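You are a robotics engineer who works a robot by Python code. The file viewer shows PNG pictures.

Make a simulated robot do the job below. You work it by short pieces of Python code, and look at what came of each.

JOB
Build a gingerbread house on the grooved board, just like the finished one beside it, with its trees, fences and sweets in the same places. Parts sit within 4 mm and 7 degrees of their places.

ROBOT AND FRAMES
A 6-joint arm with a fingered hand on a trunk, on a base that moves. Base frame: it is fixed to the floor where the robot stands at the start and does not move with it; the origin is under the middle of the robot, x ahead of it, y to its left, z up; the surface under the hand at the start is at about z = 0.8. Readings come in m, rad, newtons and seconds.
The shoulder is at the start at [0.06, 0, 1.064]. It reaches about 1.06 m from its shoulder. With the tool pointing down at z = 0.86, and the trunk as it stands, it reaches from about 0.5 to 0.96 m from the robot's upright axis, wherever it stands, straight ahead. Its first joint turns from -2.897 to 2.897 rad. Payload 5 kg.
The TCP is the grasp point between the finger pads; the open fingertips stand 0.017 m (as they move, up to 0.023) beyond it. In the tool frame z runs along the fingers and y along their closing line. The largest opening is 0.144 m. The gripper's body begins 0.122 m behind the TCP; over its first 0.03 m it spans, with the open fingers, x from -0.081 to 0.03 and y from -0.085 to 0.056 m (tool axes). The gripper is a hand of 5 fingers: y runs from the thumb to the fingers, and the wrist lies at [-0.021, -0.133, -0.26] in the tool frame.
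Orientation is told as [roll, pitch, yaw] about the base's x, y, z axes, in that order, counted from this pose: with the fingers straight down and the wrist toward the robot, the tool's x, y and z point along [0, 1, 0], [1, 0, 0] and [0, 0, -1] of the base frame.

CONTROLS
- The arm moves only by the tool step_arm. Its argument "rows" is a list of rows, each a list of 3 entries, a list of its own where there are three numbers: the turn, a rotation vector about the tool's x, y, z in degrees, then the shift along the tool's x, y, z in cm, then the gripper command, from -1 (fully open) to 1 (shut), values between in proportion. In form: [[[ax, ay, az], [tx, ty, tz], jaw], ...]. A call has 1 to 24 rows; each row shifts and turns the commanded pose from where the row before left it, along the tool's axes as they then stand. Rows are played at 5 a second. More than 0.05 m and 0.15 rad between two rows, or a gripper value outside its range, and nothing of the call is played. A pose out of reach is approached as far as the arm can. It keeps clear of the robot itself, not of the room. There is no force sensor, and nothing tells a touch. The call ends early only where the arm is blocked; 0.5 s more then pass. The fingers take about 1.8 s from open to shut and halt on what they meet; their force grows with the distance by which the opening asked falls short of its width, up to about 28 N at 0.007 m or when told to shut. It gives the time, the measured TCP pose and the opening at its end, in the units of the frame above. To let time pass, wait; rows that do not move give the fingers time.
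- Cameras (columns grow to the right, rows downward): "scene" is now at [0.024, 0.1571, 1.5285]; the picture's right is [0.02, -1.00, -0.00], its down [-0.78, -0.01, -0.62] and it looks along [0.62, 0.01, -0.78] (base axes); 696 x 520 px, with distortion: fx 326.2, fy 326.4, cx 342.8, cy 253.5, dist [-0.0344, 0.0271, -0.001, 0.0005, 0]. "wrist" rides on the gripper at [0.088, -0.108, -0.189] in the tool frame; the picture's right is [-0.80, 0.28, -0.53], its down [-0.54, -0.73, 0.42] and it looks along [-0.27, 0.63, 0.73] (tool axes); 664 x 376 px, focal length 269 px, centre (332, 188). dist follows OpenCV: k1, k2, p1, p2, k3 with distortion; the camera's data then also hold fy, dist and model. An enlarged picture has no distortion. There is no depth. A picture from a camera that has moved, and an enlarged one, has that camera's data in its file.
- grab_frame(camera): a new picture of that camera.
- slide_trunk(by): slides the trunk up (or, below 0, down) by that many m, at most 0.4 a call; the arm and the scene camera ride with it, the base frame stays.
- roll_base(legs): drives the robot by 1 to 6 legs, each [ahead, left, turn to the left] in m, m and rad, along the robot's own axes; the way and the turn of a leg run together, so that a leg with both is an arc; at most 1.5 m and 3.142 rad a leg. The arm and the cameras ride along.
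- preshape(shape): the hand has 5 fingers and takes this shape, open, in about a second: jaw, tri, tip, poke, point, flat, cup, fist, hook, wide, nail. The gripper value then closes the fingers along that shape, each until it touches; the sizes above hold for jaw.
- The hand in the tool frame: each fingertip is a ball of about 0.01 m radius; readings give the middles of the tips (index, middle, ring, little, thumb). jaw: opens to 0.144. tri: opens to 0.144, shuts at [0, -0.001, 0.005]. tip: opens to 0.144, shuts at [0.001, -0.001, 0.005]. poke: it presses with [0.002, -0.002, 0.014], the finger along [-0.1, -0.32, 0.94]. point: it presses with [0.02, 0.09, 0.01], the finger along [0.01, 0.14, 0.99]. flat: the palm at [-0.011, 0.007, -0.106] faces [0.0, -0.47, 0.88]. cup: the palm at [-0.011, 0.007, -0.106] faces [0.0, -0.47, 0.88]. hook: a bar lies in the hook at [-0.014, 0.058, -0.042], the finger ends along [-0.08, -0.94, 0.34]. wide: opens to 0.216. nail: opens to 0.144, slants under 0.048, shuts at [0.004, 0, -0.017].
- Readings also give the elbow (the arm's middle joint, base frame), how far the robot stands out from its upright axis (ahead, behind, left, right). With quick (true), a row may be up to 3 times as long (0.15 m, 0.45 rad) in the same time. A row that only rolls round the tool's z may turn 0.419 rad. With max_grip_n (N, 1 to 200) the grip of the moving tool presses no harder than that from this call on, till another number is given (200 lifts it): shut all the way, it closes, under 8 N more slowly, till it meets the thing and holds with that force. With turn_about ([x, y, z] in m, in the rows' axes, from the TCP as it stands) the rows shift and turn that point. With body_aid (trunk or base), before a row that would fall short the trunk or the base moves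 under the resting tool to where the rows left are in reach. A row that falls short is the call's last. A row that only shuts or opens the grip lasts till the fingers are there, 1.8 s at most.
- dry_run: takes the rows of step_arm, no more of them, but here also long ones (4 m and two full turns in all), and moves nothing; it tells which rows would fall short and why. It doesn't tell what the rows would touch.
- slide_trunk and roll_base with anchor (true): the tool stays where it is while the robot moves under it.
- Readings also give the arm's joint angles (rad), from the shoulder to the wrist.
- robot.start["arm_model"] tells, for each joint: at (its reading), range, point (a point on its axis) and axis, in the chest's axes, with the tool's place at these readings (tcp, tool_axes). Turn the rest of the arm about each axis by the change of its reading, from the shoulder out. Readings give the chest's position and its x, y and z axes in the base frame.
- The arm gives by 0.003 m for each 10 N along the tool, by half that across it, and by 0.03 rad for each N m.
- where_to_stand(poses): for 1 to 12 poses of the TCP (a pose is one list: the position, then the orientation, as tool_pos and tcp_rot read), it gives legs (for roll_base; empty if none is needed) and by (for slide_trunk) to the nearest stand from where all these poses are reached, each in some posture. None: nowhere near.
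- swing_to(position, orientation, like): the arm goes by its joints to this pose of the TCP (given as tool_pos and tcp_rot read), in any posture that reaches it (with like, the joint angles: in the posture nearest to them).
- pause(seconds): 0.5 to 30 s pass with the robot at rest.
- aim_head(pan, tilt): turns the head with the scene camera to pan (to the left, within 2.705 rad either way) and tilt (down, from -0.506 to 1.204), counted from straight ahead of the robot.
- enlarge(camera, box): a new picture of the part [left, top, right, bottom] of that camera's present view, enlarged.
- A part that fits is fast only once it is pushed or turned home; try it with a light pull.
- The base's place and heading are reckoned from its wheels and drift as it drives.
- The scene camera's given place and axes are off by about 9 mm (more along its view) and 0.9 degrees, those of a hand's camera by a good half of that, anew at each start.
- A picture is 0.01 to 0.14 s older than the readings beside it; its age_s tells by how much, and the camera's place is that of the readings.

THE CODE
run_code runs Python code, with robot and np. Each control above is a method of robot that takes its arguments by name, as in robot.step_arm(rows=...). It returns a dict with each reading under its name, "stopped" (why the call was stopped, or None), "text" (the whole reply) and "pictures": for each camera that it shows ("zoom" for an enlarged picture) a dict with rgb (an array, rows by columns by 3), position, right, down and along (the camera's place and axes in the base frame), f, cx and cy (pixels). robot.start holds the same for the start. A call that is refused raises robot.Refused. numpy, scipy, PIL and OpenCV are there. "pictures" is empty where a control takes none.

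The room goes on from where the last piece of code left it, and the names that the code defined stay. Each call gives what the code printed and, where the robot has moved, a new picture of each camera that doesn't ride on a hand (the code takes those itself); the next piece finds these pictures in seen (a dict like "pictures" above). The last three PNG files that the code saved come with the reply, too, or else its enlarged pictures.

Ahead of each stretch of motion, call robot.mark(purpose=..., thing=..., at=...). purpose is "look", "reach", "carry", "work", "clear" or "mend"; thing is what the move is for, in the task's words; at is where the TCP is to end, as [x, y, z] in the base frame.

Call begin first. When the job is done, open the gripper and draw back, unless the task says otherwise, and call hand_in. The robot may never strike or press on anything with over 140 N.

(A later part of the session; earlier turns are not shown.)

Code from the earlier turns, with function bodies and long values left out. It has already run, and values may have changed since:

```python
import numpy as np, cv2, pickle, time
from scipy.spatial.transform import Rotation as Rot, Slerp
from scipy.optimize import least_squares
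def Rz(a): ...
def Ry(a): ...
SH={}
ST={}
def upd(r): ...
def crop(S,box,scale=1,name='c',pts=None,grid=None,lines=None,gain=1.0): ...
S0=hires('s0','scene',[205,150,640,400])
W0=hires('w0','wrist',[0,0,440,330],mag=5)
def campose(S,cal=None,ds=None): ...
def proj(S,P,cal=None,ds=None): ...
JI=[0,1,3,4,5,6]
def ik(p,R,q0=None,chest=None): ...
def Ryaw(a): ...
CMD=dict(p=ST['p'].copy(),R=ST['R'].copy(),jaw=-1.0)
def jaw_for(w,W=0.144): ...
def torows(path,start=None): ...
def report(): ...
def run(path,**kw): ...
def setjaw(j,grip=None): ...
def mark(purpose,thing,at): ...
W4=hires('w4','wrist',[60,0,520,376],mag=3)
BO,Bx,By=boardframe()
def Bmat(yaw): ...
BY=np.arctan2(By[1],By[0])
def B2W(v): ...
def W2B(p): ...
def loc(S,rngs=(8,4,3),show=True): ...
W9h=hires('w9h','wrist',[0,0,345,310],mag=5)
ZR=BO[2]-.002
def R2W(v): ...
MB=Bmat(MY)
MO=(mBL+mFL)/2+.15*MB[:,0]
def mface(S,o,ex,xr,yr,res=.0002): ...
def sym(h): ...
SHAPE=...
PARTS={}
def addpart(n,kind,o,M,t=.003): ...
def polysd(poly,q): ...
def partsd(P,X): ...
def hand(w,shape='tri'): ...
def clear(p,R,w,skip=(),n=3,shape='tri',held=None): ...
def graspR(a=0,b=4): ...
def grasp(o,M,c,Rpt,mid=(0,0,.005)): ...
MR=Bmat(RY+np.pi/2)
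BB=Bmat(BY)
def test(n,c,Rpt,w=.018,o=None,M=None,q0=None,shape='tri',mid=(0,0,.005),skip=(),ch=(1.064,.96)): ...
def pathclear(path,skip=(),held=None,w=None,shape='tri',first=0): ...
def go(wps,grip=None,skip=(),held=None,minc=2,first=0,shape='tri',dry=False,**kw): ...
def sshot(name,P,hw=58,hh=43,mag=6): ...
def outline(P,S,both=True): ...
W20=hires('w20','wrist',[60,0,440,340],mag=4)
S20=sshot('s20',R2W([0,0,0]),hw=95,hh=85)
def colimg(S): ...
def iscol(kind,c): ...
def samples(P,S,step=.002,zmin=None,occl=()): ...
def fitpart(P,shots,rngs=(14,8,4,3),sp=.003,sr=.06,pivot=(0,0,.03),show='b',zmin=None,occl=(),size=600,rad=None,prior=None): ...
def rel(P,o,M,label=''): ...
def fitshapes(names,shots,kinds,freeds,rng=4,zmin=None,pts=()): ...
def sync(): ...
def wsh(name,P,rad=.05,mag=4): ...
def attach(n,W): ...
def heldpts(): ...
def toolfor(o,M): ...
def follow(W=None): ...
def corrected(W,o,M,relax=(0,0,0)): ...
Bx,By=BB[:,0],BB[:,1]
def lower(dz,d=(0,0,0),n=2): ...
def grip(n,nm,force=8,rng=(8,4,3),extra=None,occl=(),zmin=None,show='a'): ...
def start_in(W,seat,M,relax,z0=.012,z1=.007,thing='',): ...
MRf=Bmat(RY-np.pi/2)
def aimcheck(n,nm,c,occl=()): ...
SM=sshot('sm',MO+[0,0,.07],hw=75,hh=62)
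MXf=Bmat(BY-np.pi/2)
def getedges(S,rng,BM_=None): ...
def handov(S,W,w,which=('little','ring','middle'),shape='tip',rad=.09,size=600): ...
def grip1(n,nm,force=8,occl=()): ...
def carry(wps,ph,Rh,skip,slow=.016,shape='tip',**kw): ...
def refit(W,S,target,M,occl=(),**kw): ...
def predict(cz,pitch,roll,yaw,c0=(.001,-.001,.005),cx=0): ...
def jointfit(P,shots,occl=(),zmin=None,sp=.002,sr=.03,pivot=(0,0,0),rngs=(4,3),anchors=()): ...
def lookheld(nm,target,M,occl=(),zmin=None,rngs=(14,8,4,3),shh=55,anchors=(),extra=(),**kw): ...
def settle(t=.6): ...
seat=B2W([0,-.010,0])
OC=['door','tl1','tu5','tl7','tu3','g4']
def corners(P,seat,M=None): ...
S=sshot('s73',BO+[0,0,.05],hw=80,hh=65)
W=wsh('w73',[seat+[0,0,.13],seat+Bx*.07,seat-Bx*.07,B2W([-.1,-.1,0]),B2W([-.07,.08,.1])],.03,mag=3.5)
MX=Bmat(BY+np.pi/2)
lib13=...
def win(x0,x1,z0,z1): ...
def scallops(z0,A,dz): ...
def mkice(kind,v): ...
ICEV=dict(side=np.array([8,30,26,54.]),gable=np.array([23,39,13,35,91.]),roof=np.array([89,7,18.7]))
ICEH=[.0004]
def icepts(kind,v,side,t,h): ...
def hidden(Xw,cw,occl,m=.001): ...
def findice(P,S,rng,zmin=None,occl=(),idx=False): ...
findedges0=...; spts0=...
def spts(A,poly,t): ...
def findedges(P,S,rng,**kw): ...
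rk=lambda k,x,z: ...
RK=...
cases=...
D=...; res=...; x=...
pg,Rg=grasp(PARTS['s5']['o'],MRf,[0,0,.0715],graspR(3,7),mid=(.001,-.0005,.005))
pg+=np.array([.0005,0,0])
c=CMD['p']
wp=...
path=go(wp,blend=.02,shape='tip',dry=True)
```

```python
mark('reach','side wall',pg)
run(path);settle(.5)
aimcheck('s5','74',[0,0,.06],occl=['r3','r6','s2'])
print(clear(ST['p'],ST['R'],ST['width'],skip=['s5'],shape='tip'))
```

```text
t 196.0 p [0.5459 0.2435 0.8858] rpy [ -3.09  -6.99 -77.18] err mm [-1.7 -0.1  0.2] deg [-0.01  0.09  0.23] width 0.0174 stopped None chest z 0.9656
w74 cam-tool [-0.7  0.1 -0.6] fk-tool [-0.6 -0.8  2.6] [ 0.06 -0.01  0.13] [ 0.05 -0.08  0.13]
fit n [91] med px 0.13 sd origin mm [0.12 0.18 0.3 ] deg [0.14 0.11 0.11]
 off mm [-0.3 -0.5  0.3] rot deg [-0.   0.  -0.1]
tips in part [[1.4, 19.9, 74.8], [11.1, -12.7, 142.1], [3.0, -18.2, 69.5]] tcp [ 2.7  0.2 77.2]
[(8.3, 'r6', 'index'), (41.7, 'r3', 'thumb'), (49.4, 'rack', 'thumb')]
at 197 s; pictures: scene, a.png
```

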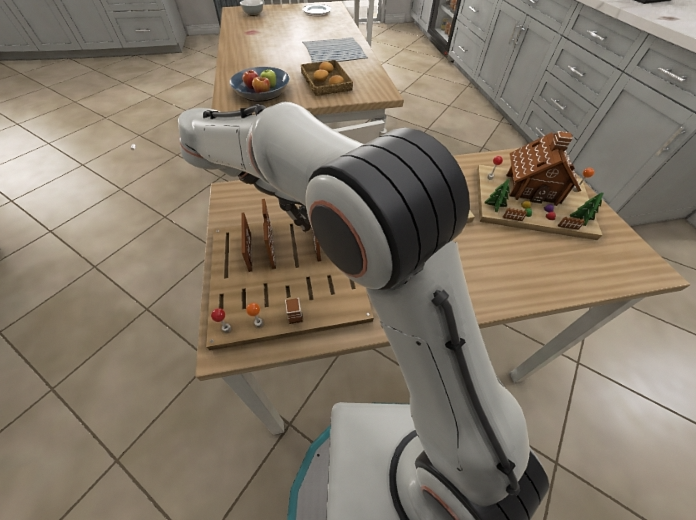

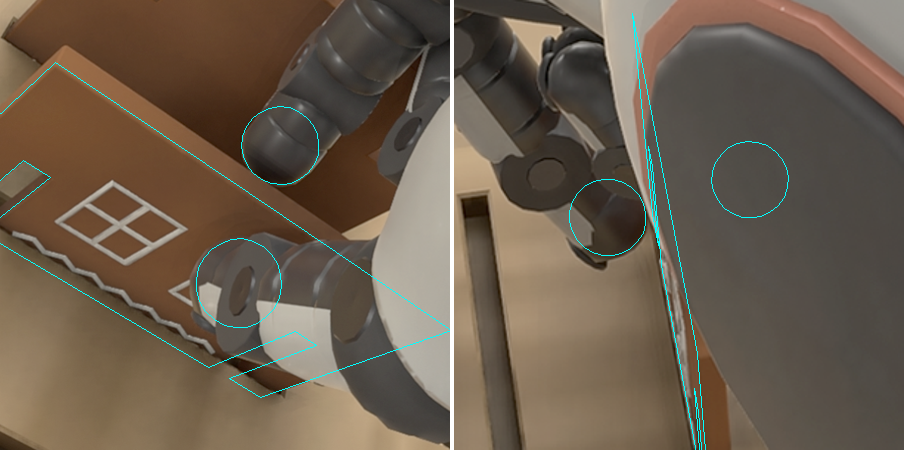

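```python
W=grip1('s5','75',force=10,occl=['r3','r6','s2'])
predict(.072,-5.2,3,2.5,c0=(.001,-.001,.005),cx=.002)
seat=B2W([.052,.0351,0]);ph,Rh=toolfor(seat+[0,0,.094]+Bx*.004,MXf);ph-=np.array([0,0,.001])
mark('carry','side wall',ph-[0,0,.094]-Bx*.004)
c=CMD['p']
carry([(c+[0,0,.02],None,None),(c+[0,0.003,.14],None,None),(np.array([.66,.10,1.06]),Rh,None),(ph+Bx*.008+[0,0,.068],Rh,None)],ph,Rh,['s5'],blend=.02,vmax=.04)
settle()
OC=['door','tl1','tu5','tl7','tu3','g4','g1']
W,S=lookheld('76',seat,MXf,sr=.04,sp=.0015,size=650,rngs=(14,8,4,3),occl=OC,shh=75,anchors=['g1','g4'],extra=B2W([[-.07,.08,0],[.07,.08,0],[.13,.06,0]]))
```

```text
t 197.6 p [0.5459 0.2436 0.8855] rpy [ -3.27  -6.99 -77.18] err mm [-1.7  0.  -0.1] deg [-0.05  0.26  0.21] width 0.0064 stopped None chest z 0.9655
[[0.0026, 0.0116, 0.0052], [-0.0122, -0.0041, -0.0701], [-0.0355, -0.0099, -0.0814], [-0.0508, -0.011, -0.09], [-0.001, -0.012, 0.0035]]
w75 cam-tool [-0.8  0.1 -0.5] fk-tool [-0.8 -0.7  2.7] [ 0.1  -0.16  0.13] [ 0.12 -0.21  0.13]
fit n [128] med px 0.13 sd origin mm [0.14 0.22 0.28] deg [0.23 0.14 0.11]
moved in rack off mm [-0.2 -0.3  0. ] rot deg [-0.9  0.  -0. ]
in tool [ 6.8 -9.2 76.3] [-7.8  3.1 -0.1]
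rows 19 ikerr 0.0000 max dq 0.13 min|q6| 1.83 qend [-0.17  0.67  0.    0.96 -1.32  1.83  0.93]
clear [((7.3, 'g1', 'HELD'), 18), ((26.6, 'r6', 'index'), 1), ((70.0, 'tu5', 'HELD'), 8)]
t 201.7 p [ 0.7586 -0.0407  0.9919] rpy [ -2.98  -5.61 -75.4 ] err mm [-0.9 -1.5  0.8] deg [-0.36 -0.01 -0.02] width 0.0049 stopped None chest z 0.9647
w76 cam-tool [-0.6  2.9 -1.4] fk-tool [-0.2  0.4  1.2] [0.24 0.16 0.14] [ 0.08  0.02 -0.1 ]
fit n [209, 14] med px 0.15 sd origin mm [0.06 0.07 0.14] deg [0.06 0.06 0.04]
joint [(212, 0.18), (186, 0.56), (15, 0.29), (262, 0.39)] sd [0.1  0.09 0.22] [0.08 0.09 0.06]
in tool [ 7.3 -5.9 75.8] [-4.7  3.2  3.5]
true-cmd [1.1 0.8 0.8] [ 0.33 -0.2   0.05]
part vs seat off mm [ 0.7  7.1 94.6] rot deg [ 0.8 -0.1  1. ]
at 202 s; pictures: scene, a.png, b.png
```

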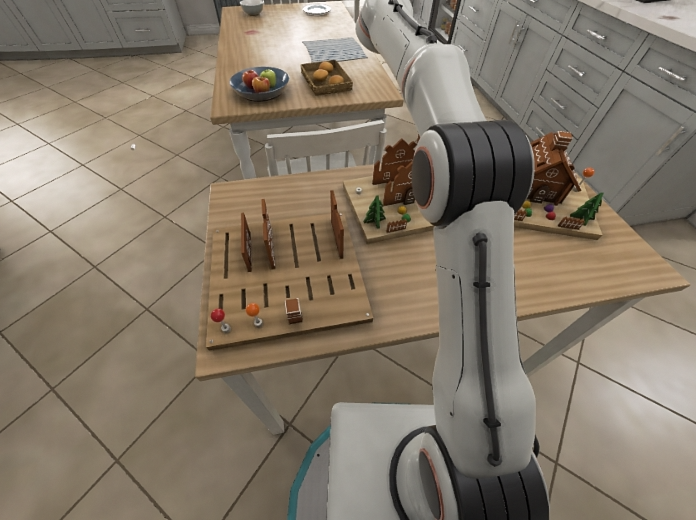

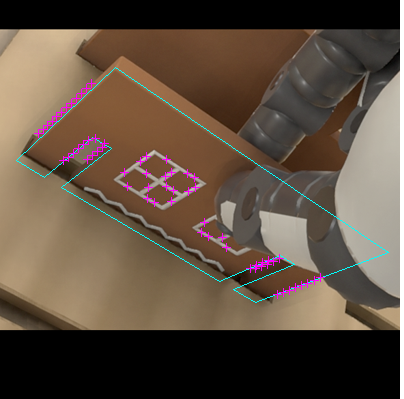

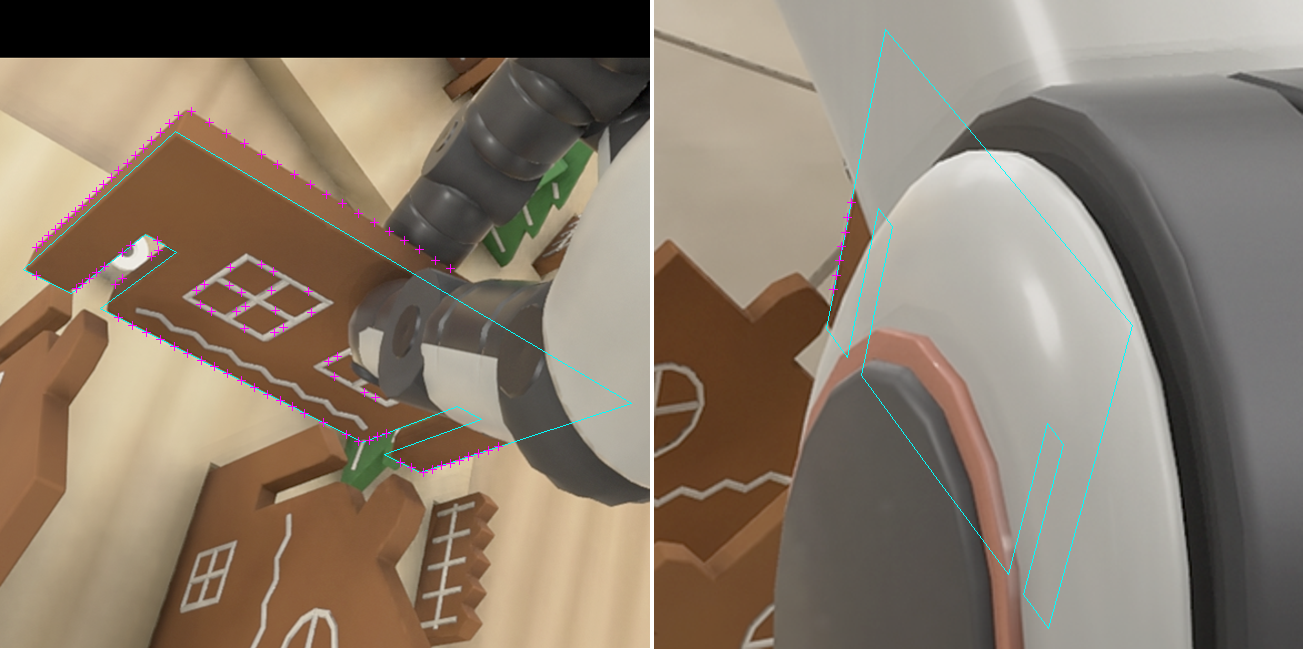

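```python
for it in range(2):
    for n in('g1','g4'):
        Q=PARTS[n];oc=[PARTS[k] for k in OC if k!=n]
        jointfit(Q,[W,S,SH['s73'],SH['w73']],zmin=BO[2]+.001,occl=oc+[PARTS['s5']],sp=.0007,sr=.01,anchors=[k for k in('g1','g4') if k!=n] if it else []);rel(Q,B2W([0,-.01 if n=='g1' else .0801,0]),BB,n)
jointfit(PARTS['s5'],[W,S],occl=[PARTS[k] for k in OC],anchors=['g1','g4'],pivot=(0,0,.07));attach('s5',W);rel(PARTS['s5'],seat,MXf)
crop(W,[0,0,*W['rgb'].shape[1::-1]],1,'a',lines=[l for n in('g1','g4','s5') for l in outline(PARTS[n],W,False)],gain=1.3)
```

```text
joint [(169, 0.35), (22, 0.26), (107, 0.21), (87, 0.16), (215, 0.24), (137, 0.22), (190, 0.25), (60, 0.88)] sd [0.08 0.09 0.1 ] [0.07 0.06 0.06]
g1 off mm [-0.5 -0.1  0.3] rot deg [-0.2 -0.1 -0. ]
joint [(111, 0.14), (37, 0.27), (192, 0.2), (89, 0.21), (178, 0.22), (137, 0.2), (209, 0.19), (59, 0.74)] sd [0.09 0.1  0.1 ] [0.06 0.05 0.06]
g4 off mm [-0.3 -0.4  0.5] rot deg [-0.  -0.   0.1]
joint [(168, 0.44), (90, 0.2), (106, 0.38), (192, 0.24), (215, 0.26), (240, 0.29), (196, 0.19), (188, 0.35)] sd [0.07 0.08 0.09] [0.06 0.05 0.05]
g1 off mm [-0.6 -0.3  0.5] rot deg [-0.4 -0.  -0. ]
joint [(111, 0.16), (139, 0.66), (190, 0.21), (158, 0.38), (176, 0.21), (275, 0.33), (210, 0.2), (178, 0.37)] sd [0.08 0.09 0.08] [0.05 0.05 0.06]
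g4 off mm [-0.3 -0.4  0.5] rot deg [-0.1 -0.   0.1]
joint [(211, 0.2), (188, 0.51), (14, 0.41), (263, 0.35)] sd [0.1  0.1  0.23] [0.09 0.09 0.06]
in tool [ 7.3 -5.9 75.6] [-4.7  3.2  3.5]
 off mm [ 1.2  6.8 94.3] rot deg [0.8 0.  1.1]
at 202 s; pictures: a.png
```

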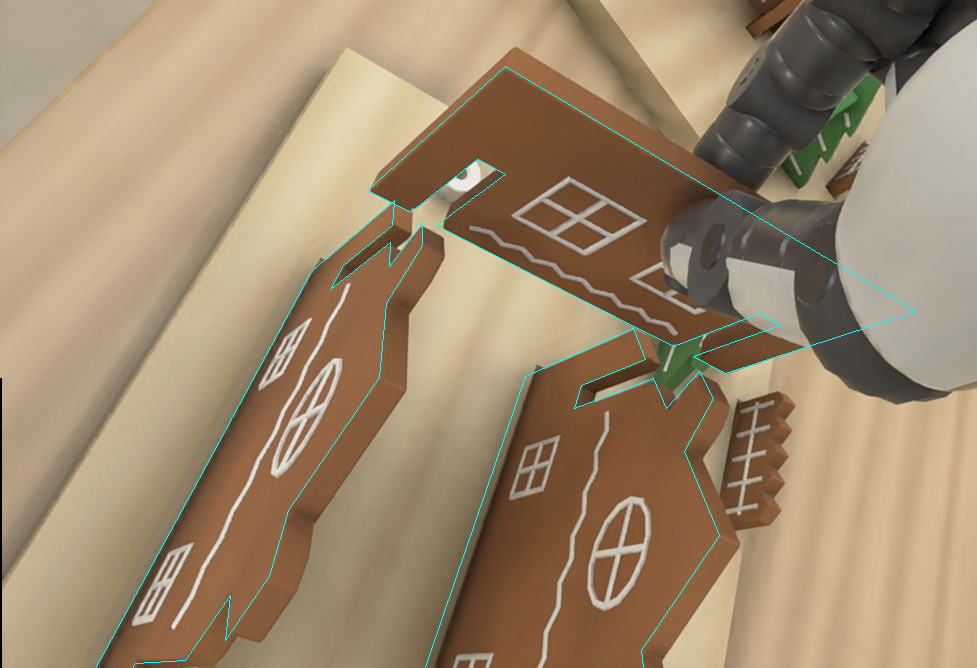

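```python
def sideseat(s):
    a=[PARTS[n]['o']+PARTS[n]['M']@[s*.052,0,.055] for n in('g1','g4')];o=(a[0]+a[1])/2;o[2]=BO[2];d=a[1]-a[0]
    return o,Bmat(np.arctan2(d[1],d[0])-np.pi/2)
seat,Ms=sideseat(1);print(W2B(seat)*1000)
p1,R1=corrected(W,seat+[0,0,.051],Ms,relax=Bx*.0005-By*.0003)
c=CMD['p'].copy()
run([((c+p1)/2+[0,0,.02],Rot.from_matrix([CMD['R'],R1]).mean().as_matrix(),1.),(p1+[0,0,.041],R1,1.),(p1+[0,0,.039],R1,1.),(p1+[0,0,.031],R1,1.),(p1+[0,0,.02],R1,1.),(p1+[0,0,.009],R1,1.),(p1+[0,0,.002],R1,1.),(p1,R1,1.)]);settle(.5)
EX=B2W([[-.07,.08,0],[.07,.08,0],[.13,.06,0]])
W,S=lookheld('77',seat,Ms,sr=.02,sp=.001,size=550,rngs=(8,4,3),occl=OC,shh=75,anchors=['g1','g4'],extra=EX)
```

```text
[51.5393 34.9649  0.    ]
t 204.2 p [ 0.7587 -0.0332  0.9482] rpy [ -2.86  -4.7  -76.32] err mm [0.2 0.3 0.3] deg [-0.18 -0.13  0.35] width 0.0055 stopped None chest z 0.9647
w77 cam-tool [-0.4  1.3 -0.3] fk-tool [0.3 0.2 2.6] [ 0.19 -0.09  0.09] [ 0.04 -0.15  0.06]
fit n [141, 0] med px 0.10 sd origin mm [0.11 0.13 0.27] deg [0.08 0.08 0.09]
joint [(144, 0.07), (160, 0.66), 0, (238, 0.36)] sd [0.15 0.16 0.36] [0.11 0.11 0.12]
in tool [ 6.7 -4.8 76.3] [-4.2  2.6  3.2]
true-cmd [ 1.1 -0.8  1.5] [0.16 0.31 0.54]
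part vs seat off mm [-0.1 -0.1 51.6] rot deg [ 0.4 -0.2  0.1]
at 205 s; pictures: scene, b.png
```

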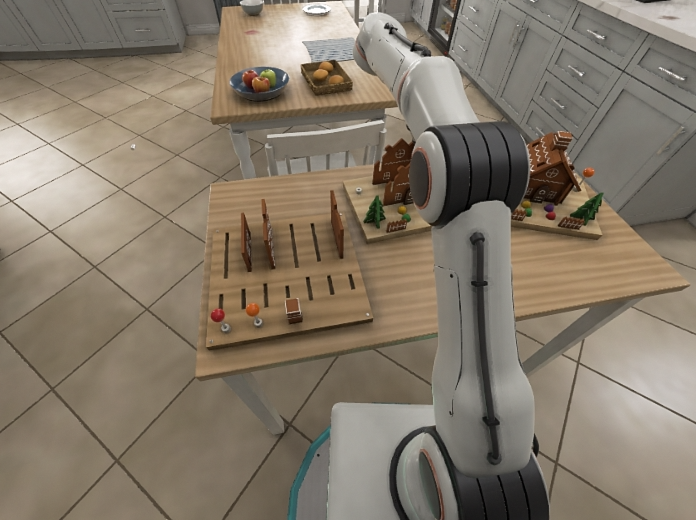

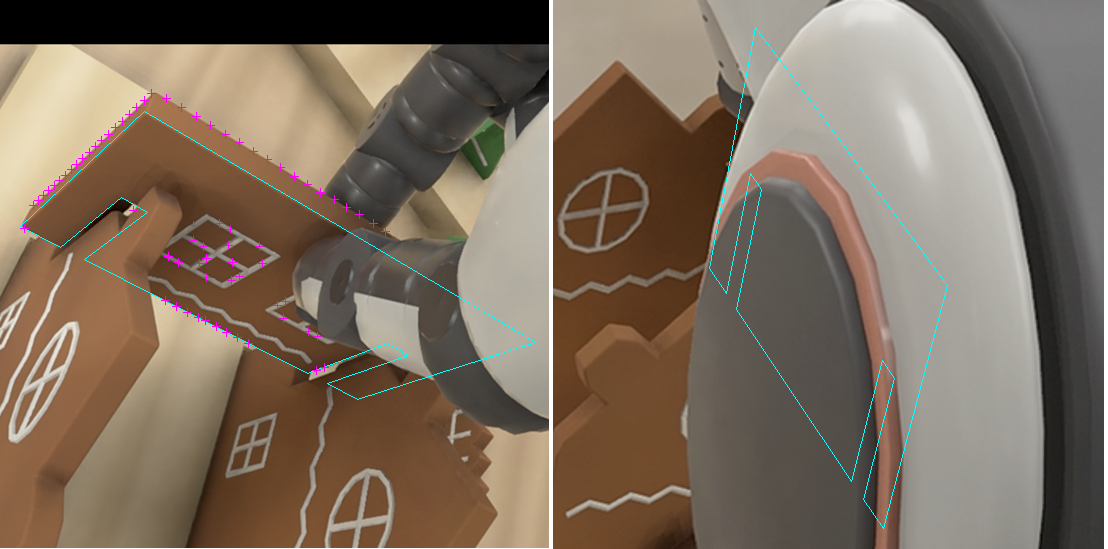

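```python
lower(.0175,n=5)
W,S=lookheld('78',seat,Ms,sr=.02,sp=.001,size=450,rngs=(8,4,3),occl=OC,shh=75,anchors=['g1','g4'],extra=EX)
```

```text
t 205.9 p [ 0.7598 -0.0329  0.9308] rpy [ -2.92  -4.53 -76.26] err mm [1.3 0.6 0.4] deg [-0.03 -0.03  0.41] width 0.006 stopped None chest z 0.9647
w78 cam-tool [-1.3  1.4 -0.3] fk-tool [-0.3  0.1  2.2] [ 0.07 -0.09  0.08] [-0.06 -0.25  0.13]
fit n [119, 8] med px 0.08 sd origin mm [0.11 0.14 0.3 ] deg [0.09 0.09 0.1 ]
joint [(119, 0.09), (218, 0.72), 0, (229, 0.3)] sd [0.15 0.19 0.38] [0.13 0.12 0.15]
in tool [ 6.5 -5.5 76.2] [-4.7  2.4  2.6]
true-cmd [1.2 0.  1.4] [0.15 0.03 0.53]
part vs seat off mm [ 0.5  0.  34.2] rot deg [-0.1 -0.6 -0.4]
at 206 s; pictures: scene, b.png
```

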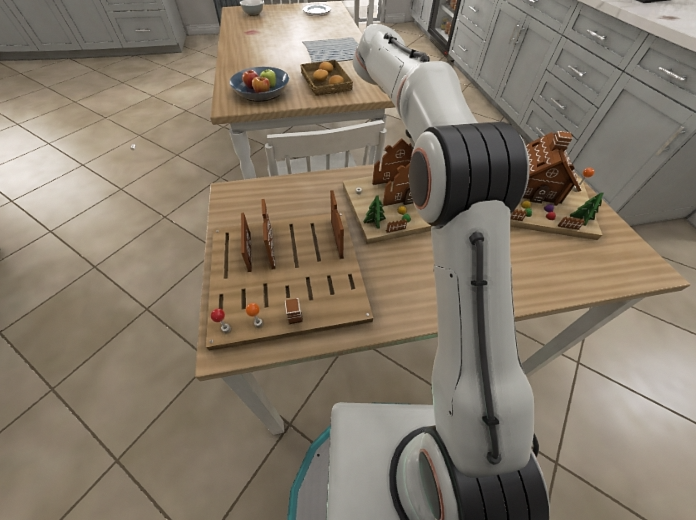

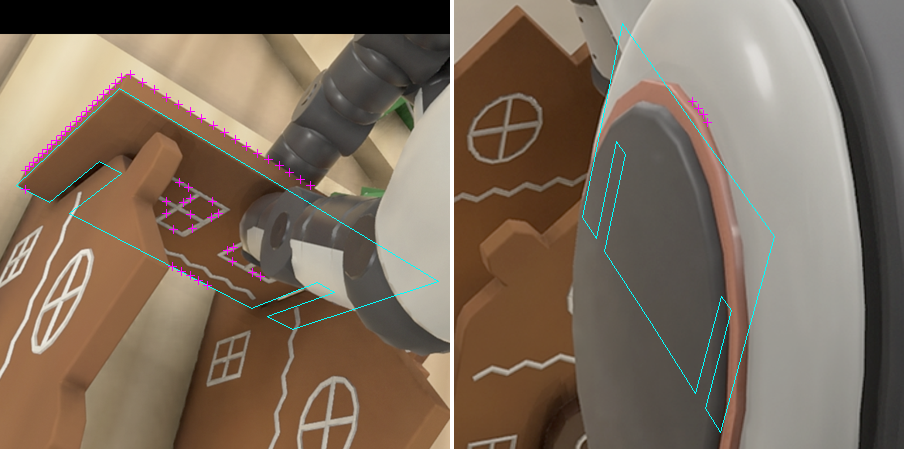

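```python
print(clear(CMD['p']-[0,0,.034],CMD['R'],.017,skip=['s5'],shape='tip'))
c=CMD['p'].copy();R=CMD['R'];d=By*.0004
run([(c+d*min(1,f*2)-[0,0,.0342*f],R,1.) for f in(.2,.45,.7,.88,.96,1)])
mark('clear','side wall',CMD['p']+[0,0,.07])
setjaw(jaw_for(.017))
P=PARTS['s5'];P.update(o=seat,M=Ms)
W=wsh('w79',np.vstack([EX,B2W([[.05,-.03,.08],[0,-.01,.13],[0,.08,.13]])]),.03,mag=3.5);loc(W)
fitpart(P,[W],occl=[PARTS[k] for k in OC],rngs=(8,4,3),size=450,sp=.001,sr=.02);jointfit(P,[W],occl=[PARTS[k] for k in OC],anchors=['g1','g4']);rel(P,seat,Ms)
for a,cx in((5,-.006),(6,-.007),(8,-.005)):
    test('s2',[cx,0,.0715],graspR(a,7),shape='tip',ch=(.964,),w=.017);test('s2',[cx,0,.072],graspR(a,4.5),o=B2W([-.052,.035,0]),M=MXf,shape='tip',ch=(.964,),w=.017)
```

```text
[(8.9, 'g1', 'ring'), (12.5, 'g4', 'thumb'), (48.3, 'door', 'thumb')]
t 207.3 p [ 0.7585 -0.0338  0.8971] rpy [ -2.75  -4.53 -76.26] err mm [-0.4 -0.4  0.9] deg [ 0.01 -0.2   0.42] width 0.006 stopped None chest z 0.9647
t 208.8 p [ 0.7592 -0.0329  0.8982] rpy [ -2.75  -4.53 -76.26] err mm [0.3 0.5 2. ] deg [ 0.01 -0.2   0.42] width 0.0186 stopped None chest z 0.9647
w79 cam-tool [-0.2  2.  -1.7] fk-tool [-0.2 -0.1  1.5] [-0.02 -0.04 -0.02] [-0.13 -0.1  -0.05]
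loc w79 33 med 0.29 [-1.4 -0.4 -1.2  0.   0.6 -1.2]
fit n [78] med px 0.08 sd origin mm [0.16 0.41 0.84] deg [0.18 0.11 0.1 ]
joint [(78, 0.06), (188, 0.63)] sd [0.28 0.8  1.71] [0.35 0.16 0.14]
 off mm [ 0.3 -0.2  0.3] rot deg [ 0.5 -0.2  0.1]
s2  [-0.93  0.87  0.88 -1.56  2.54  1.18] e0.000 [(6.8, 'r3', 'index'), (49.1, 'rack', 'thumb'), (67.1, 'table', 'thumb')]
s2  [-0.33  0.71  1.1  -1.28  1.79  1.14] e0.000 [(7.5, 'g1', 'ring'), (12.1, 'g4', 'index'), (57.7, 'door', 'index')]
s2  [-0.92  0.89  0.85 -1.6   2.59  1.12] e0.000 [(6.8, 'r3', 'index'), (49.1, 'rack', 'thumb'), (67.1, 'table', 'thumb')]
s2  [-0.33  0.73  1.06 -1.29  1.82  1.11] e0.000 [(9.3, 'g1', 'little'), (10.2, 'g4', 'index'), (58.6, 'door', 'index')]
s2  [-0.91  0.92  0.8  -1.66  2.68  1.01] e0.000 [(6.6, 'r3', 'index'), (49.1, 'rack', 'thumb'), (67.1, 'table', 'thumb')]
s2  [-0.33  0.76  1.02 -1.32  1.88  1.05] e0.000 [(10.1, 'g4', 'index'), (10.2, 'g1', 'ring'), (56.7, 'door', 'index')]
at 209 s; pictures: scene, b.png
```

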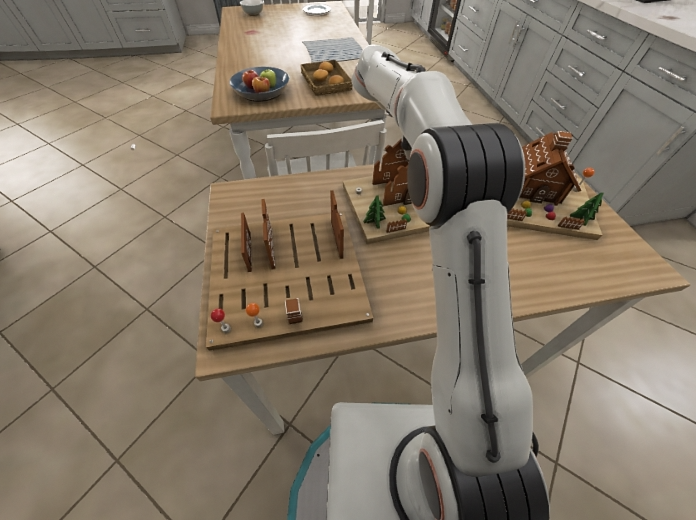

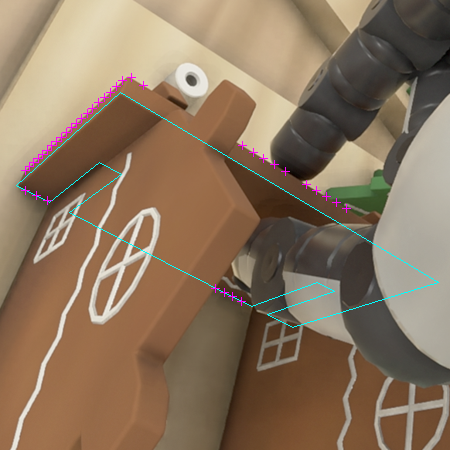

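```python
PARTS['s5'].update(o=seat,M=Ms)
pg,Rg=grasp(PARTS['s2']['o'],MRf,[-.0075,0,.0715],graspR(5,7),mid=(.001,-.0005,.005));pg+=np.array([.001,0.0003,-.0005])
for dz in(.05,.1,.14):
    print(dz,*ik(pg+[0,0,dz],Rg,[-.9,.9,0,.85,-1.6,2.6,1.1]))
c=CMD['p']
wp=[(c+[0,0,.095],None,None),(np.array([.66,.12,1.0]),None,None),(pg+[0,.0,.09],Rg,None),(pg+[0,.003,.045],Rg,None),(pg,Rg,None)]
path=go(wp,blend=.02,shape='tip',dry=True)
print(robot.dry_run(rows=torows(path))['text'][:300])
```

```text
0.05 [-0.9251  0.8602  0.      0.7768 -1.8062  2.7935  0.8959] 1.415123714601848e-08
0.1 [-0.9263  0.7885  0.      0.7818 -1.8916  2.8623  0.792 ] 0.014240442083233149
0.14 [-0.9276  0.7255  0.      0.7973 -1.909   2.8623  0.7628] 0.02899527168311004
rows 17 ikerr 0.0071 max dq 0.21 min|q6| 1.65 qend [-0.93  0.87  0.    0.89 -1.56  2.53  1.19]
clear [((5.1, 's2', 'thumb'), 16), ((5.3, 's5', 'index'), 0), ((24.2, 'r3', 'index'), 14)]
would fall short: row 14 (row 14: joint 5 at its end (1 is at the shoulder); short by 0.021 m and 0.017 rad; another posture of the arm reaches the last pose; with body_aid the robot looks for a place from which the rows are in reach)
fingertips at the last pose, as now bent (base frame): [[0.524, 0
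at 209 s; pictures: scene
```

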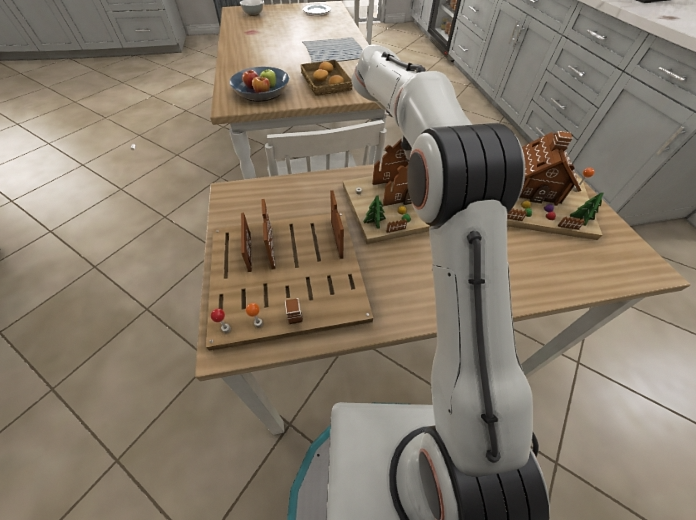

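```python
def roofseat(s,lift=0.,g=None):
    """s=-1 left, +1 right; part axes: x along ridge, -y icing side, z toward ridge"""
    n=BB@np.array([s,0,1])/2**.5;ez=BB@np.array([-s,0,1])/2**.5;ey=-n;ex=np.cross(ey,ez)
    ap=np.mean([PARTS[k]['o'] for k in('g1','g4')],0);ap[2]=BO[2]+.1358
    return ap-ez*(.0421+.0705)+n*(.003+lift),np.array([ex,ey,ez]).T
def bestik(p,R,z,seeds=([0,.4,0,1.8,.5,1,-2.],[-.5,.4,0,1.8,-1,1.2,1.6],[0,.4,0,1.8,0,1,-.5])):
    r=[ik(p,R,q,chest=[0,0,z]) for q in seeds];r=[x for x in r if x[0][5]>0] or r;q,e=min(r,key=lambda x:round(x[1],4));return '%s e%.3f'%(q[JI].round(2),e)
def show(n,p,R,w=None,skip=(),zs=(.964,1.064)):
    print(n,*[bestik(p,R,z) for z in zs],clear(p,R,w,skip=skip,shape='tip') if w else '')
keep={k:dict(v) for k,v in PARTS.items()}
show('s2 up',pg+[0,0,.13],Rg);show('s2 hover',*grasp(B2W([-.052,.035,.15]),MXf,[-.0075,0,.072],graspR(5,5)))
PARTS['s2'].update(o=B2W([-.052,.035,0]),M=MXf)
show('r6 pick',*grasp(PARTS['r6']['o'],MR,[0,0,.088],graspR(0,4.5)),w=.02,skip=['r6'])
for l in(0,.05): show('L place',*grasp(*roofseat(-1,l),[0,0,.088],graspR(0,4.5)),w=.02,skip=['r6'])
PARTS['r6']['o'],PARTS['r6']['M']=roofseat(-1)
def edgeR(th): return Rz(-90)@graspR(-th,0)
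for th in(30,45,60):
    print(th);show('r3 pick',*grasp(PARTS['r3']['o'],MR,[0,0,.066],edgeR(th)),w=.14,skip=['r3'])
    for l in(0,.05): show('R place',*grasp(*roofseat(1,l),[0,0,.066],edgeR(th)),w=.14,skip=['r3'])
for y in(12.6,102.6): show('chim',R2W([.01,-.13,.04]),Ryaw(y));show('chim place',B2W([0,.035,.17]),Ryaw(y+4.4))
PARTS.update(keep)
crop(SM,[0,0,*SM['rgb'].shape[1::-1]],1.3,'a',lines=[l for s in(-1,1) for l in outline(dict(kind='roof',t=.003,o=MO+MB@BB.T@(roofseat(s)[0]-BO),M=MB@BB.T@roofseat(s)[1]),SM,False)])
```

```text
s2 up [-0.93  0.74  0.79 -1.91  2.86  0.77] e0.026 [-0.92  0.87  0.81 -1.7   2.68  1.02] e0.000 
s2 hover [-0.33  0.76  0.66 -1.54  2.22  0.65] e0.000 [-0.33  0.7   0.99 -1.34  1.91  1.01] e0.000 
r6 pick [-0.08  0.37  1.61  0.26  1.62 -2.43] e0.000 [-0.08  0.49  1.71  0.38  1.42 -2.51] e0.000 [(62.6, 'tl1', 'thumb'), (64.0, 'tu5', 'thumb'), (66.3, 'rack', 'thumb')]
L place [ 0.06  0.75  0.83 -0.57  1.93  0.59] e0.000 [ 0.06  0.77  1.05 -0.42  1.61  0.72] e0.000 [(13.4, 'g1', 'ring'), (24.5, 'g4', 'index'), (35.8, 's5', 'index')]
L place [ 0.01  0.72  0.8  -0.61  2.01  0.6 ] e0.000 [ 0.01  0.71  1.06 -0.44  1.67  0.75] e0.000 [(32.1, 'g4', 'index'), (33.9, 'g1', 'middle'), (52.7, 's2', 'index')]
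30
r3 pick [-0.44  0.05  2.18  1.02  0.34 -0.66] e0.000 [-0.44  0.25  2.24  1.91  0.33 -1.59] e0.000 [(45.6, 'rack', 'index'), (63.6, 'table', 'index'), (89.5, 'chim', 'thumb')]
R place [ 0.02  0.34  1.57 -0.18  0.63 -0.55] e0.000 [ 0.02  0.43  1.69 -0.13  0.38 -0.48] e0.000 [(15.2, 'r6', 'thumb'), (21.9, 'g4', 'index'), (22.7, 'g1', 'thumb')]
R place [ 0.08  0.35  1.46 -0.15  0.74 -0.68] e0.000 [ 0.08  0.42  1.61 -0.05  0.49 -0.64] e0.000 [(38.1, 'g4', 'index'), (39.9, 'g1', 'thumb'), (53.4, 's5', 'index')]
45
r3 pick [-0.31  0.12  2.24  1.54  0.62 -1.26] e0.000 [-0.31  0.35  2.27  1.89  0.72 -1.74] e0.000 [(45.1, 'rack', 'little'), (63.1, 'table', 'little'), (87.9, 'chim', 'thumb')]
R place [ 0.13  0.41  1.46  0.18  0.83 -0.87] e0.000 [ 0.13  0.49  1.59  0.37  0.6  -0.97] e0.000 [(21.9, 'g4', 'index'), (22.7, 'g1', 'thumb'), (23.4, 'r6', 'index')]
R place [ 0.19  0.44  1.33  0.14  0.96 -0.93] e0.000 [ 0.19  0.5   1.49  0.31  0.73 -1.  ] e0.000 [(38.1, 'g4', 'index'), (40.1, 'g1', 'thumb'), (53.6, 's5', 'index')]
60
r3 pick [-0.22  0.24  2.27  1.66  0.97 -1.51] e0.000 [-0.22  0.51  2.25  1.81  1.09 -1.84] e0.000 [(21.8, 'rack', 'little'), (39.8, 'table', 'little'), (86.4, 'chim', 'thumb')]
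R place [ 0.23  0.51  1.35  0.37  1.06 -1.04] e0.000 [ 0.23  0.6   1.47  0.55  0.88 -1.17] e0.000 [(21.9, 'g4', 'index'), (22.7, 'g1', 'thumb'), (23.8, 's5', 'index')]
R place [ 0.28  0.55  1.19  0.3   1.2  -1.05] e0.000 [ 0.28  0.61  1.35  0.46  1.   -1.16] e0.000 [(38.1, 'g4', 'index'), (40.2, 'g1', 'thumb'), (53.8, 's5', 'index')]
chim [-0.96 -0.4   2.53 -0.94  0.75  1.08] e0.000 [-0.97 -0.11  2.57 -1.26  0.55  1.58] e0.018 
chim place [ 0.08  0.34  1.4   0.06  0.94 -0.77] e0.000 [ 0.08  0.4   1.57  0.22  0.69 -0.82] e0.000 
chim [-0.41 -0.12  2.29  0.47  1.16 -2.15] e0.000 [-0.41  0.08  2.38  0.71  0.94 -2.36] e0.000 
chim place [ 0.15  1.09  0.21 -0.45  2.66 -2.88] e0.029 [ 0.14  1.22  0.21 -0.38  2.52 -2.84] e0.006
at 209 s; pictures: a.png
```

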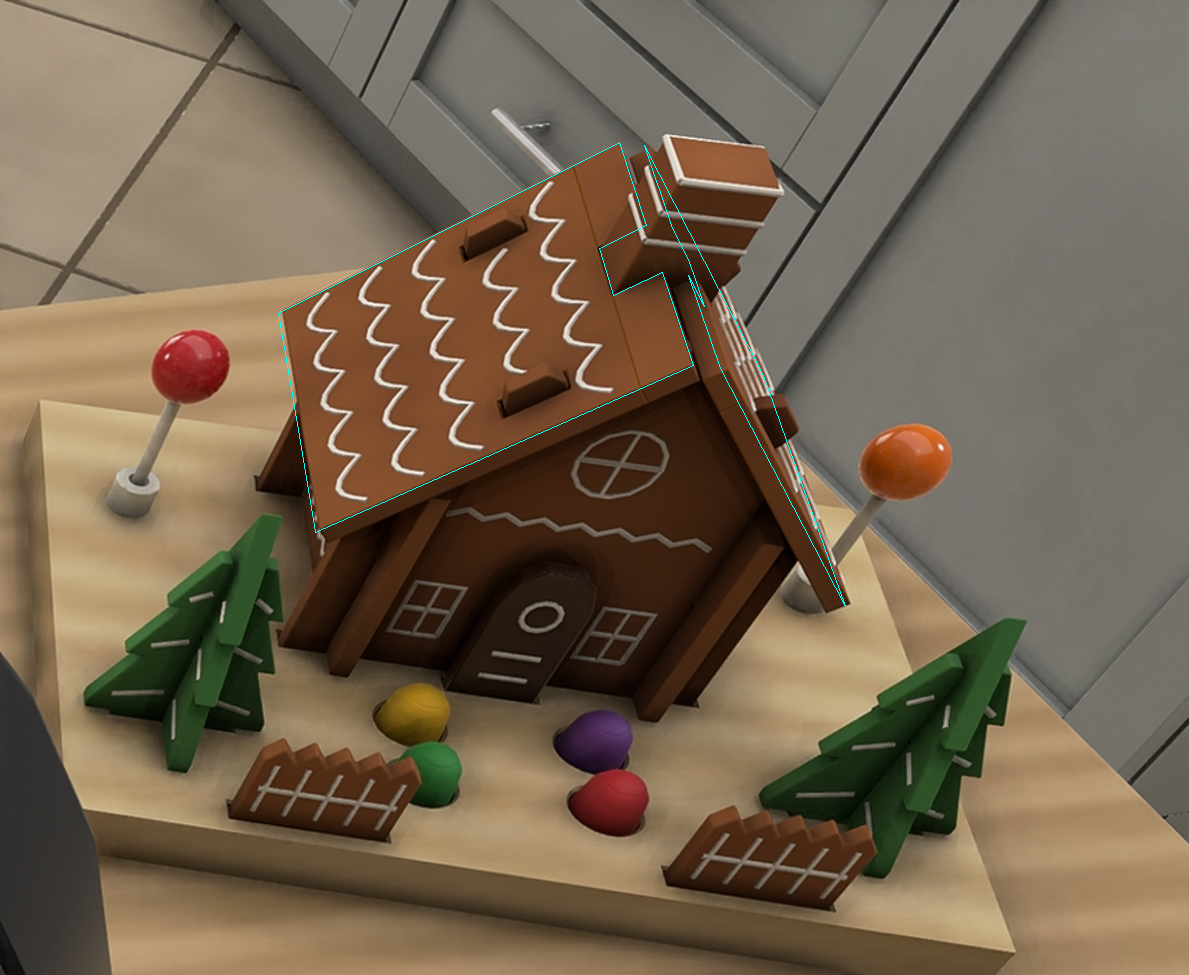

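```python
mark('clear','side wall',CMD['p']+[0,0,.1])
r=upd(robot.slide_trunk(by=.1));CMD['p']=CMD['p']+[0,0,.1];sync();report()
mark('reach','side wall',pg)
wp=[(np.array([.66,.12,1.005]),None,None),(pg+[0,.0,.09],Rg,None),(pg+[0,.003,.045],Rg,None),(pg,Rg,None)]
path=go(wp,blend=.02,shape='tip',dry=True)
txt=robot.dry_run(rows=torows(path+[(pg+[0,0,.13],Rg,CMD['jaw'])]))['text'];print(txt[:200]);assert txt.startswith('every')
run(path);settle(.5)
aimcheck('s2','80',[0,0,.06],occl=['r3','r6'])
print(clear(ST['p'],ST['R'],ST['width'],skip=['s2'],shape='tip'))
```

```text
sync [0.03 1.11 0.7 ]
t 210.7 p [ 0.7599 -0.0329  0.9973] rpy [ -2.75  -4.53 -76.26] err mm [ 0.9 -0.6  0.4] deg [ 0.01 -0.2   0.42] width 0.0187 stopped None chest z 1.0619
rows 15 ikerr 0.0000 max dq 0.12 min|q6| 1.66 qend [-0.92  0.94  0.    1.   -1.32  2.23  1.5 ]
clear [((5.1, 's2', 'thumb'), 14), ((24.0, 'r3', 'index'), 12), ((33.7, 'g1', 'index'), 1)]
every row is in reach
fingertips at the last pose, as now bent (base frame): [[0.524, 0.385, 1.011], [0.51, 0.415, 1.081], [0.487, 0.416, 1.094], [0.471, 0.415, 1.104], [0.514, 0.421, 1.008]]
t 214.1 p [0.5199 0.4015 0.8819] rpy [ -5.1   -7.22 -77.29] err mm [-0.4 -2.1 -3.2] deg [-0.24  0.05  0.11] width 0.0187 stopped None chest z 1.0606
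w80 cam-tool [-0.7  0.4  1.4] fk-tool [-0.8  0.4  1.7] [ 0.27 -0.07  0.06] [ 0.28 -0.05  0.04]
fit n [89] med px 0.15 sd origin mm [0.15 0.2  0.35] deg [0.14 0.12 0.11]
 off mm [-0.1 -0.4 -0.8] rot deg [ 0.  0. -0.]
tips in part [[-7.5, 20.7, 71.4], [-0.9, -12.4, 142.0], [-5.7, -17.5, 68.6]] tcp [-6.8  1.9 74.9]
[(3.3, 'r3', 'index'), (45.5, 'rack', 'thumb'), (63.5, 'table', 'thumb')]
at 215 s; pictures: scene, a.png
```

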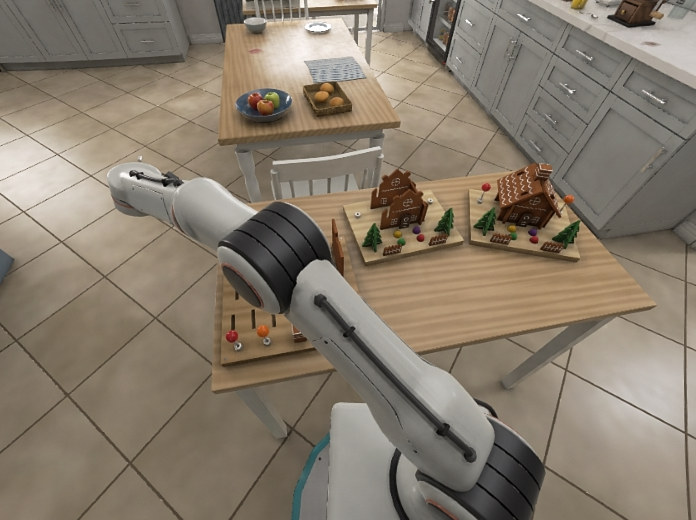

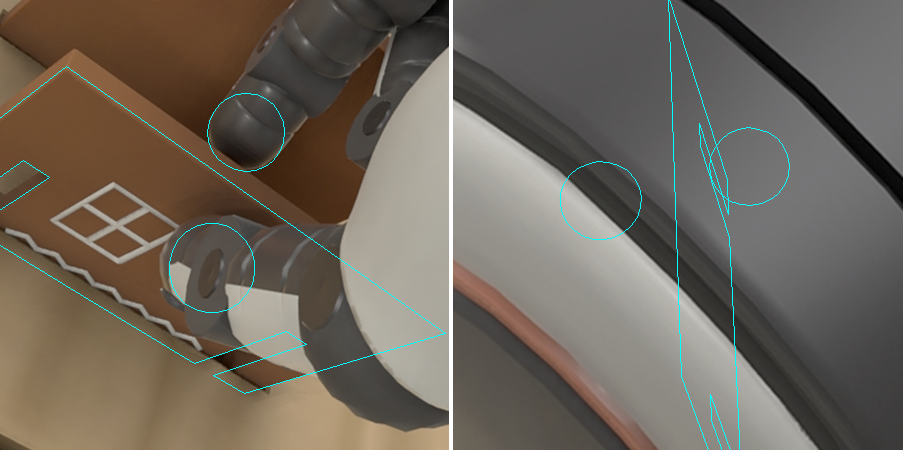

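```python
W=grip1('s2','81',force=10,occl=['r3','r6'])
predict(.0695,-4.7,5,3,c0=(.001,-.0005,.005),cx=-.007)
seat,Ms=sideseat(-1);ph,Rh=toolfor(seat+[0,0,.094]-Bx*.005,Ms)
mark('carry','side wall',ph-[0,0,.094]+Bx*.005)
c=CMD['p']
carry([(c+[0,0,.02],None,None),(c+[0,0.002,.135],None,None),(np.array([.62,.23,1.025]),Rh,None),(ph-Bx*.02+[0,0,.03],Rh,None)],ph,Rh,['s2'],blend=.02,vmax=.04,slow=.01)
settle()
OC=['door','tl1','tu5','tl7','tu3','g4','g1','s5'];EX=B2W([[-.07,.08,0],[.07,.08,0],[-.13,.06,0]])
W,S=lookheld('82',seat,Ms,sr=.04,sp=.0015,size=600,rngs=(14,8,4,3),occl=OC,shh=75,anchors=['g1','g4'],extra=EX)
```

```text
t 216.1 p [0.52   0.4015 0.8819] rpy [ -5.16  -7.28 -77.23] err mm [-0.3 -2.1 -3.2] deg [-0.3   0.09  0.16] width 0.0061 stopped None chest z 1.0606
[[0.0022, 0.0105, 0.0051], [-0.0118, -0.0067, -0.0756], [-0.035, -0.01, -0.0855], [-0.0506, -0.0108, -0.094], [-0.0002, -0.0115, 0.0038]]
w81 cam-tool [-0.7  0.4  1.4] fk-tool [-0.8  0.4  1.9] [ 0.27 -0.05  0.04] [ 0.28 -0.05  0.04]
fit n [106] med px 0.14 sd origin mm [0.18 0.25 0.32] deg [0.24 0.15 0.12]
moved in rack off mm [-0.5 -0.5 -0.3] rot deg [-2.1  0.2  0.3]
in tool [  0.2 -11.1  73.7] [-9.2  5.3  0.5]
rows 19 ikerr 0.0000 max dq 0.15 min|q6| 1.84 qend [-0.33  0.74  0.    1.07 -1.3   1.84  1.16]
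clear [((8.3, 'g1', 'HELD'), 18), ((24.4, 'r3', 'index'), 1), ((27.4, 'r6', 'HELD'), 10)]
t 220.2 p [0.7344 0.0711 0.9899] rpy [ -4.98  -4.87 -75.97] err mm [-0.4 -1.2  0.3] deg [-0.07  0.08  0.04] width 0.0058 stopped None chest z 1.0613
w82 cam-tool [-1.1  1.3 -1.1] fk-tool [-0.1  1.1  1.1] [ 0.22  0.01 -0.07] [ 0.16 -0.04 -0.06]
fit n [114, 3] med px 0.19 sd origin mm [0.23 0.21 0.43] deg [0.11 0.14 0.09]
joint [(115, 0.14), (144, 0.51), (3, 1.01), (67, 0.17)] sd [0.3  0.28 0.54] [0.14 0.18 0.11]
in tool [ 1.6 -6.5 74.3] [-5.2  6.2  2.9]
true-cmd [2.  0.6 0.3] [ 0.11 -0.02  0.22]
part vs seat off mm [ 0.3 -4.6 94.5] rot deg [-0.4  1.2  0.1]
at 221 s; pictures: scene, a.png, b.png
```

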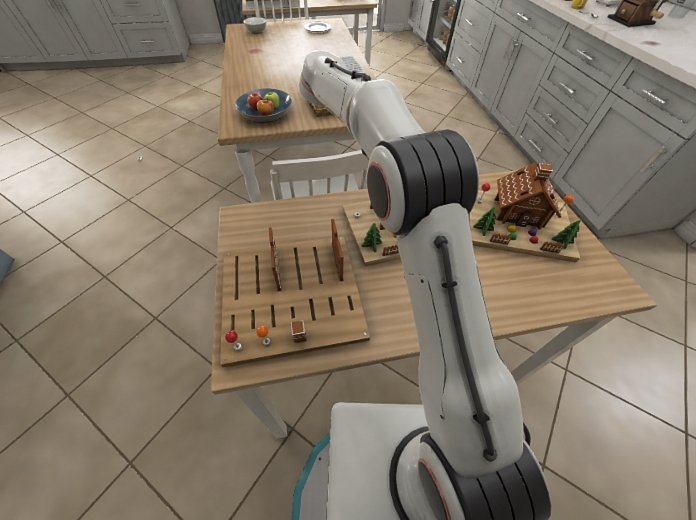

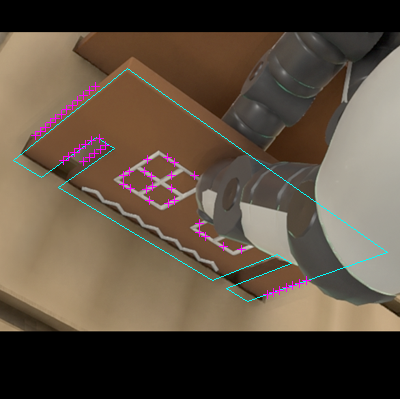

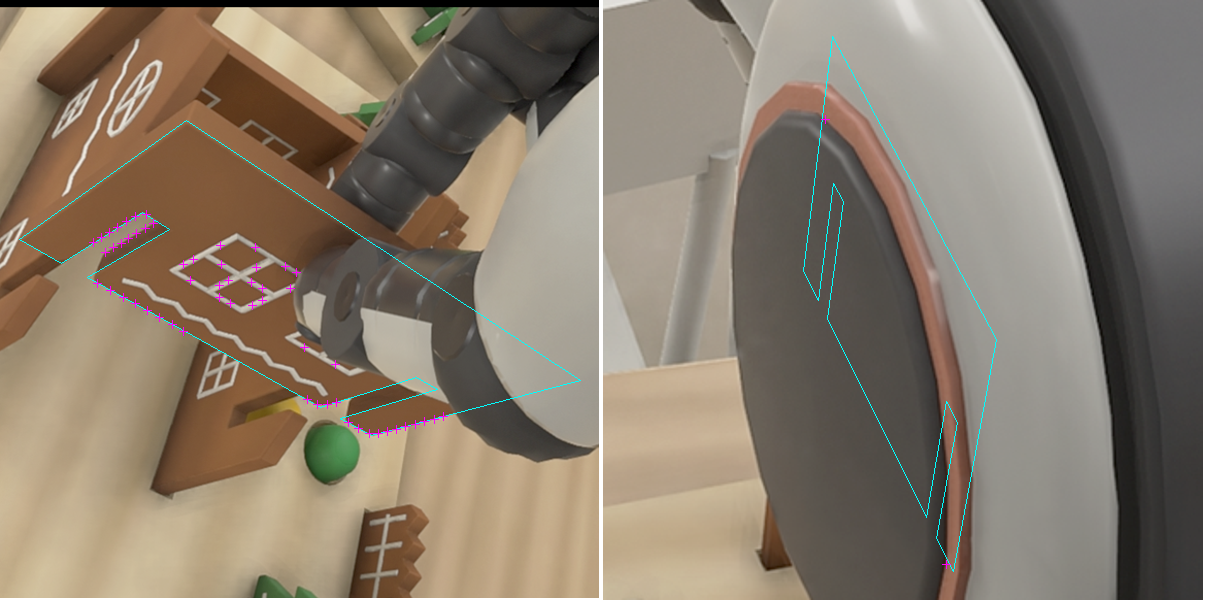

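```python
p1,R1=corrected(W,seat+[0,0,.051],Ms@Ry(.3),relax=Bx*.0002-By*.0003)
c=CMD['p'].copy()
run([((c+p1)/2+[0,0,.02],Rot.from_matrix([CMD['R'],R1]).mean().as_matrix(),1.),(p1+[0,0,.041],R1,1.),(p1+[0,0,.039],R1,1.),(p1+[0,0,.031],R1,1.),(p1+[0,0,.02],R1,1.),(p1+[0,0,.009],R1,1.),(p1+[0,0,.002],R1,1.),(p1,R1,1.)]);settle(.5)
W,S=lookheld('83',seat,Ms,sr=.02,sp=.001,size=600,rngs=(8,4,3),occl=OC,shh=44,anchors=['g1','g4'],extra=EX)
```

```text
t 222.8 p [0.7365 0.0689 0.9467] rpy [ -5.79  -5.44 -75.86] err mm [-0.8  0.3  0.6] deg [-0.19 -0.06  0.19] width 0.0057 stopped None chest z 1.0613
w83 cam-tool [-0.   1.3  0.2] fk-tool [0.6 0.4 1.2] [0.18 0.02 0.08] [ 0.07 -0.08  0.01]
fit n [91, 4] med px 0.17 sd origin mm [0.24 0.21 0.42] deg [0.11 0.18 0.1 ]
joint [(91, 0.12), (127, 0.63), (5, 0.82), (29, 0.06)] sd [0.27 0.24 0.47] [0.15 0.24 0.12]
in tool [ 1.2 -6.5 75. ] [-5.7  6.   1. ]
true-cmd [ 1.6 -0.4  1.1] [0.16 0.17 0.2 ]
part vs seat off mm [ 0.2 -0.7 51.1] rot deg [-0.4  0.4 -1.9]
at 223 s; pictures: scene, b.png
```

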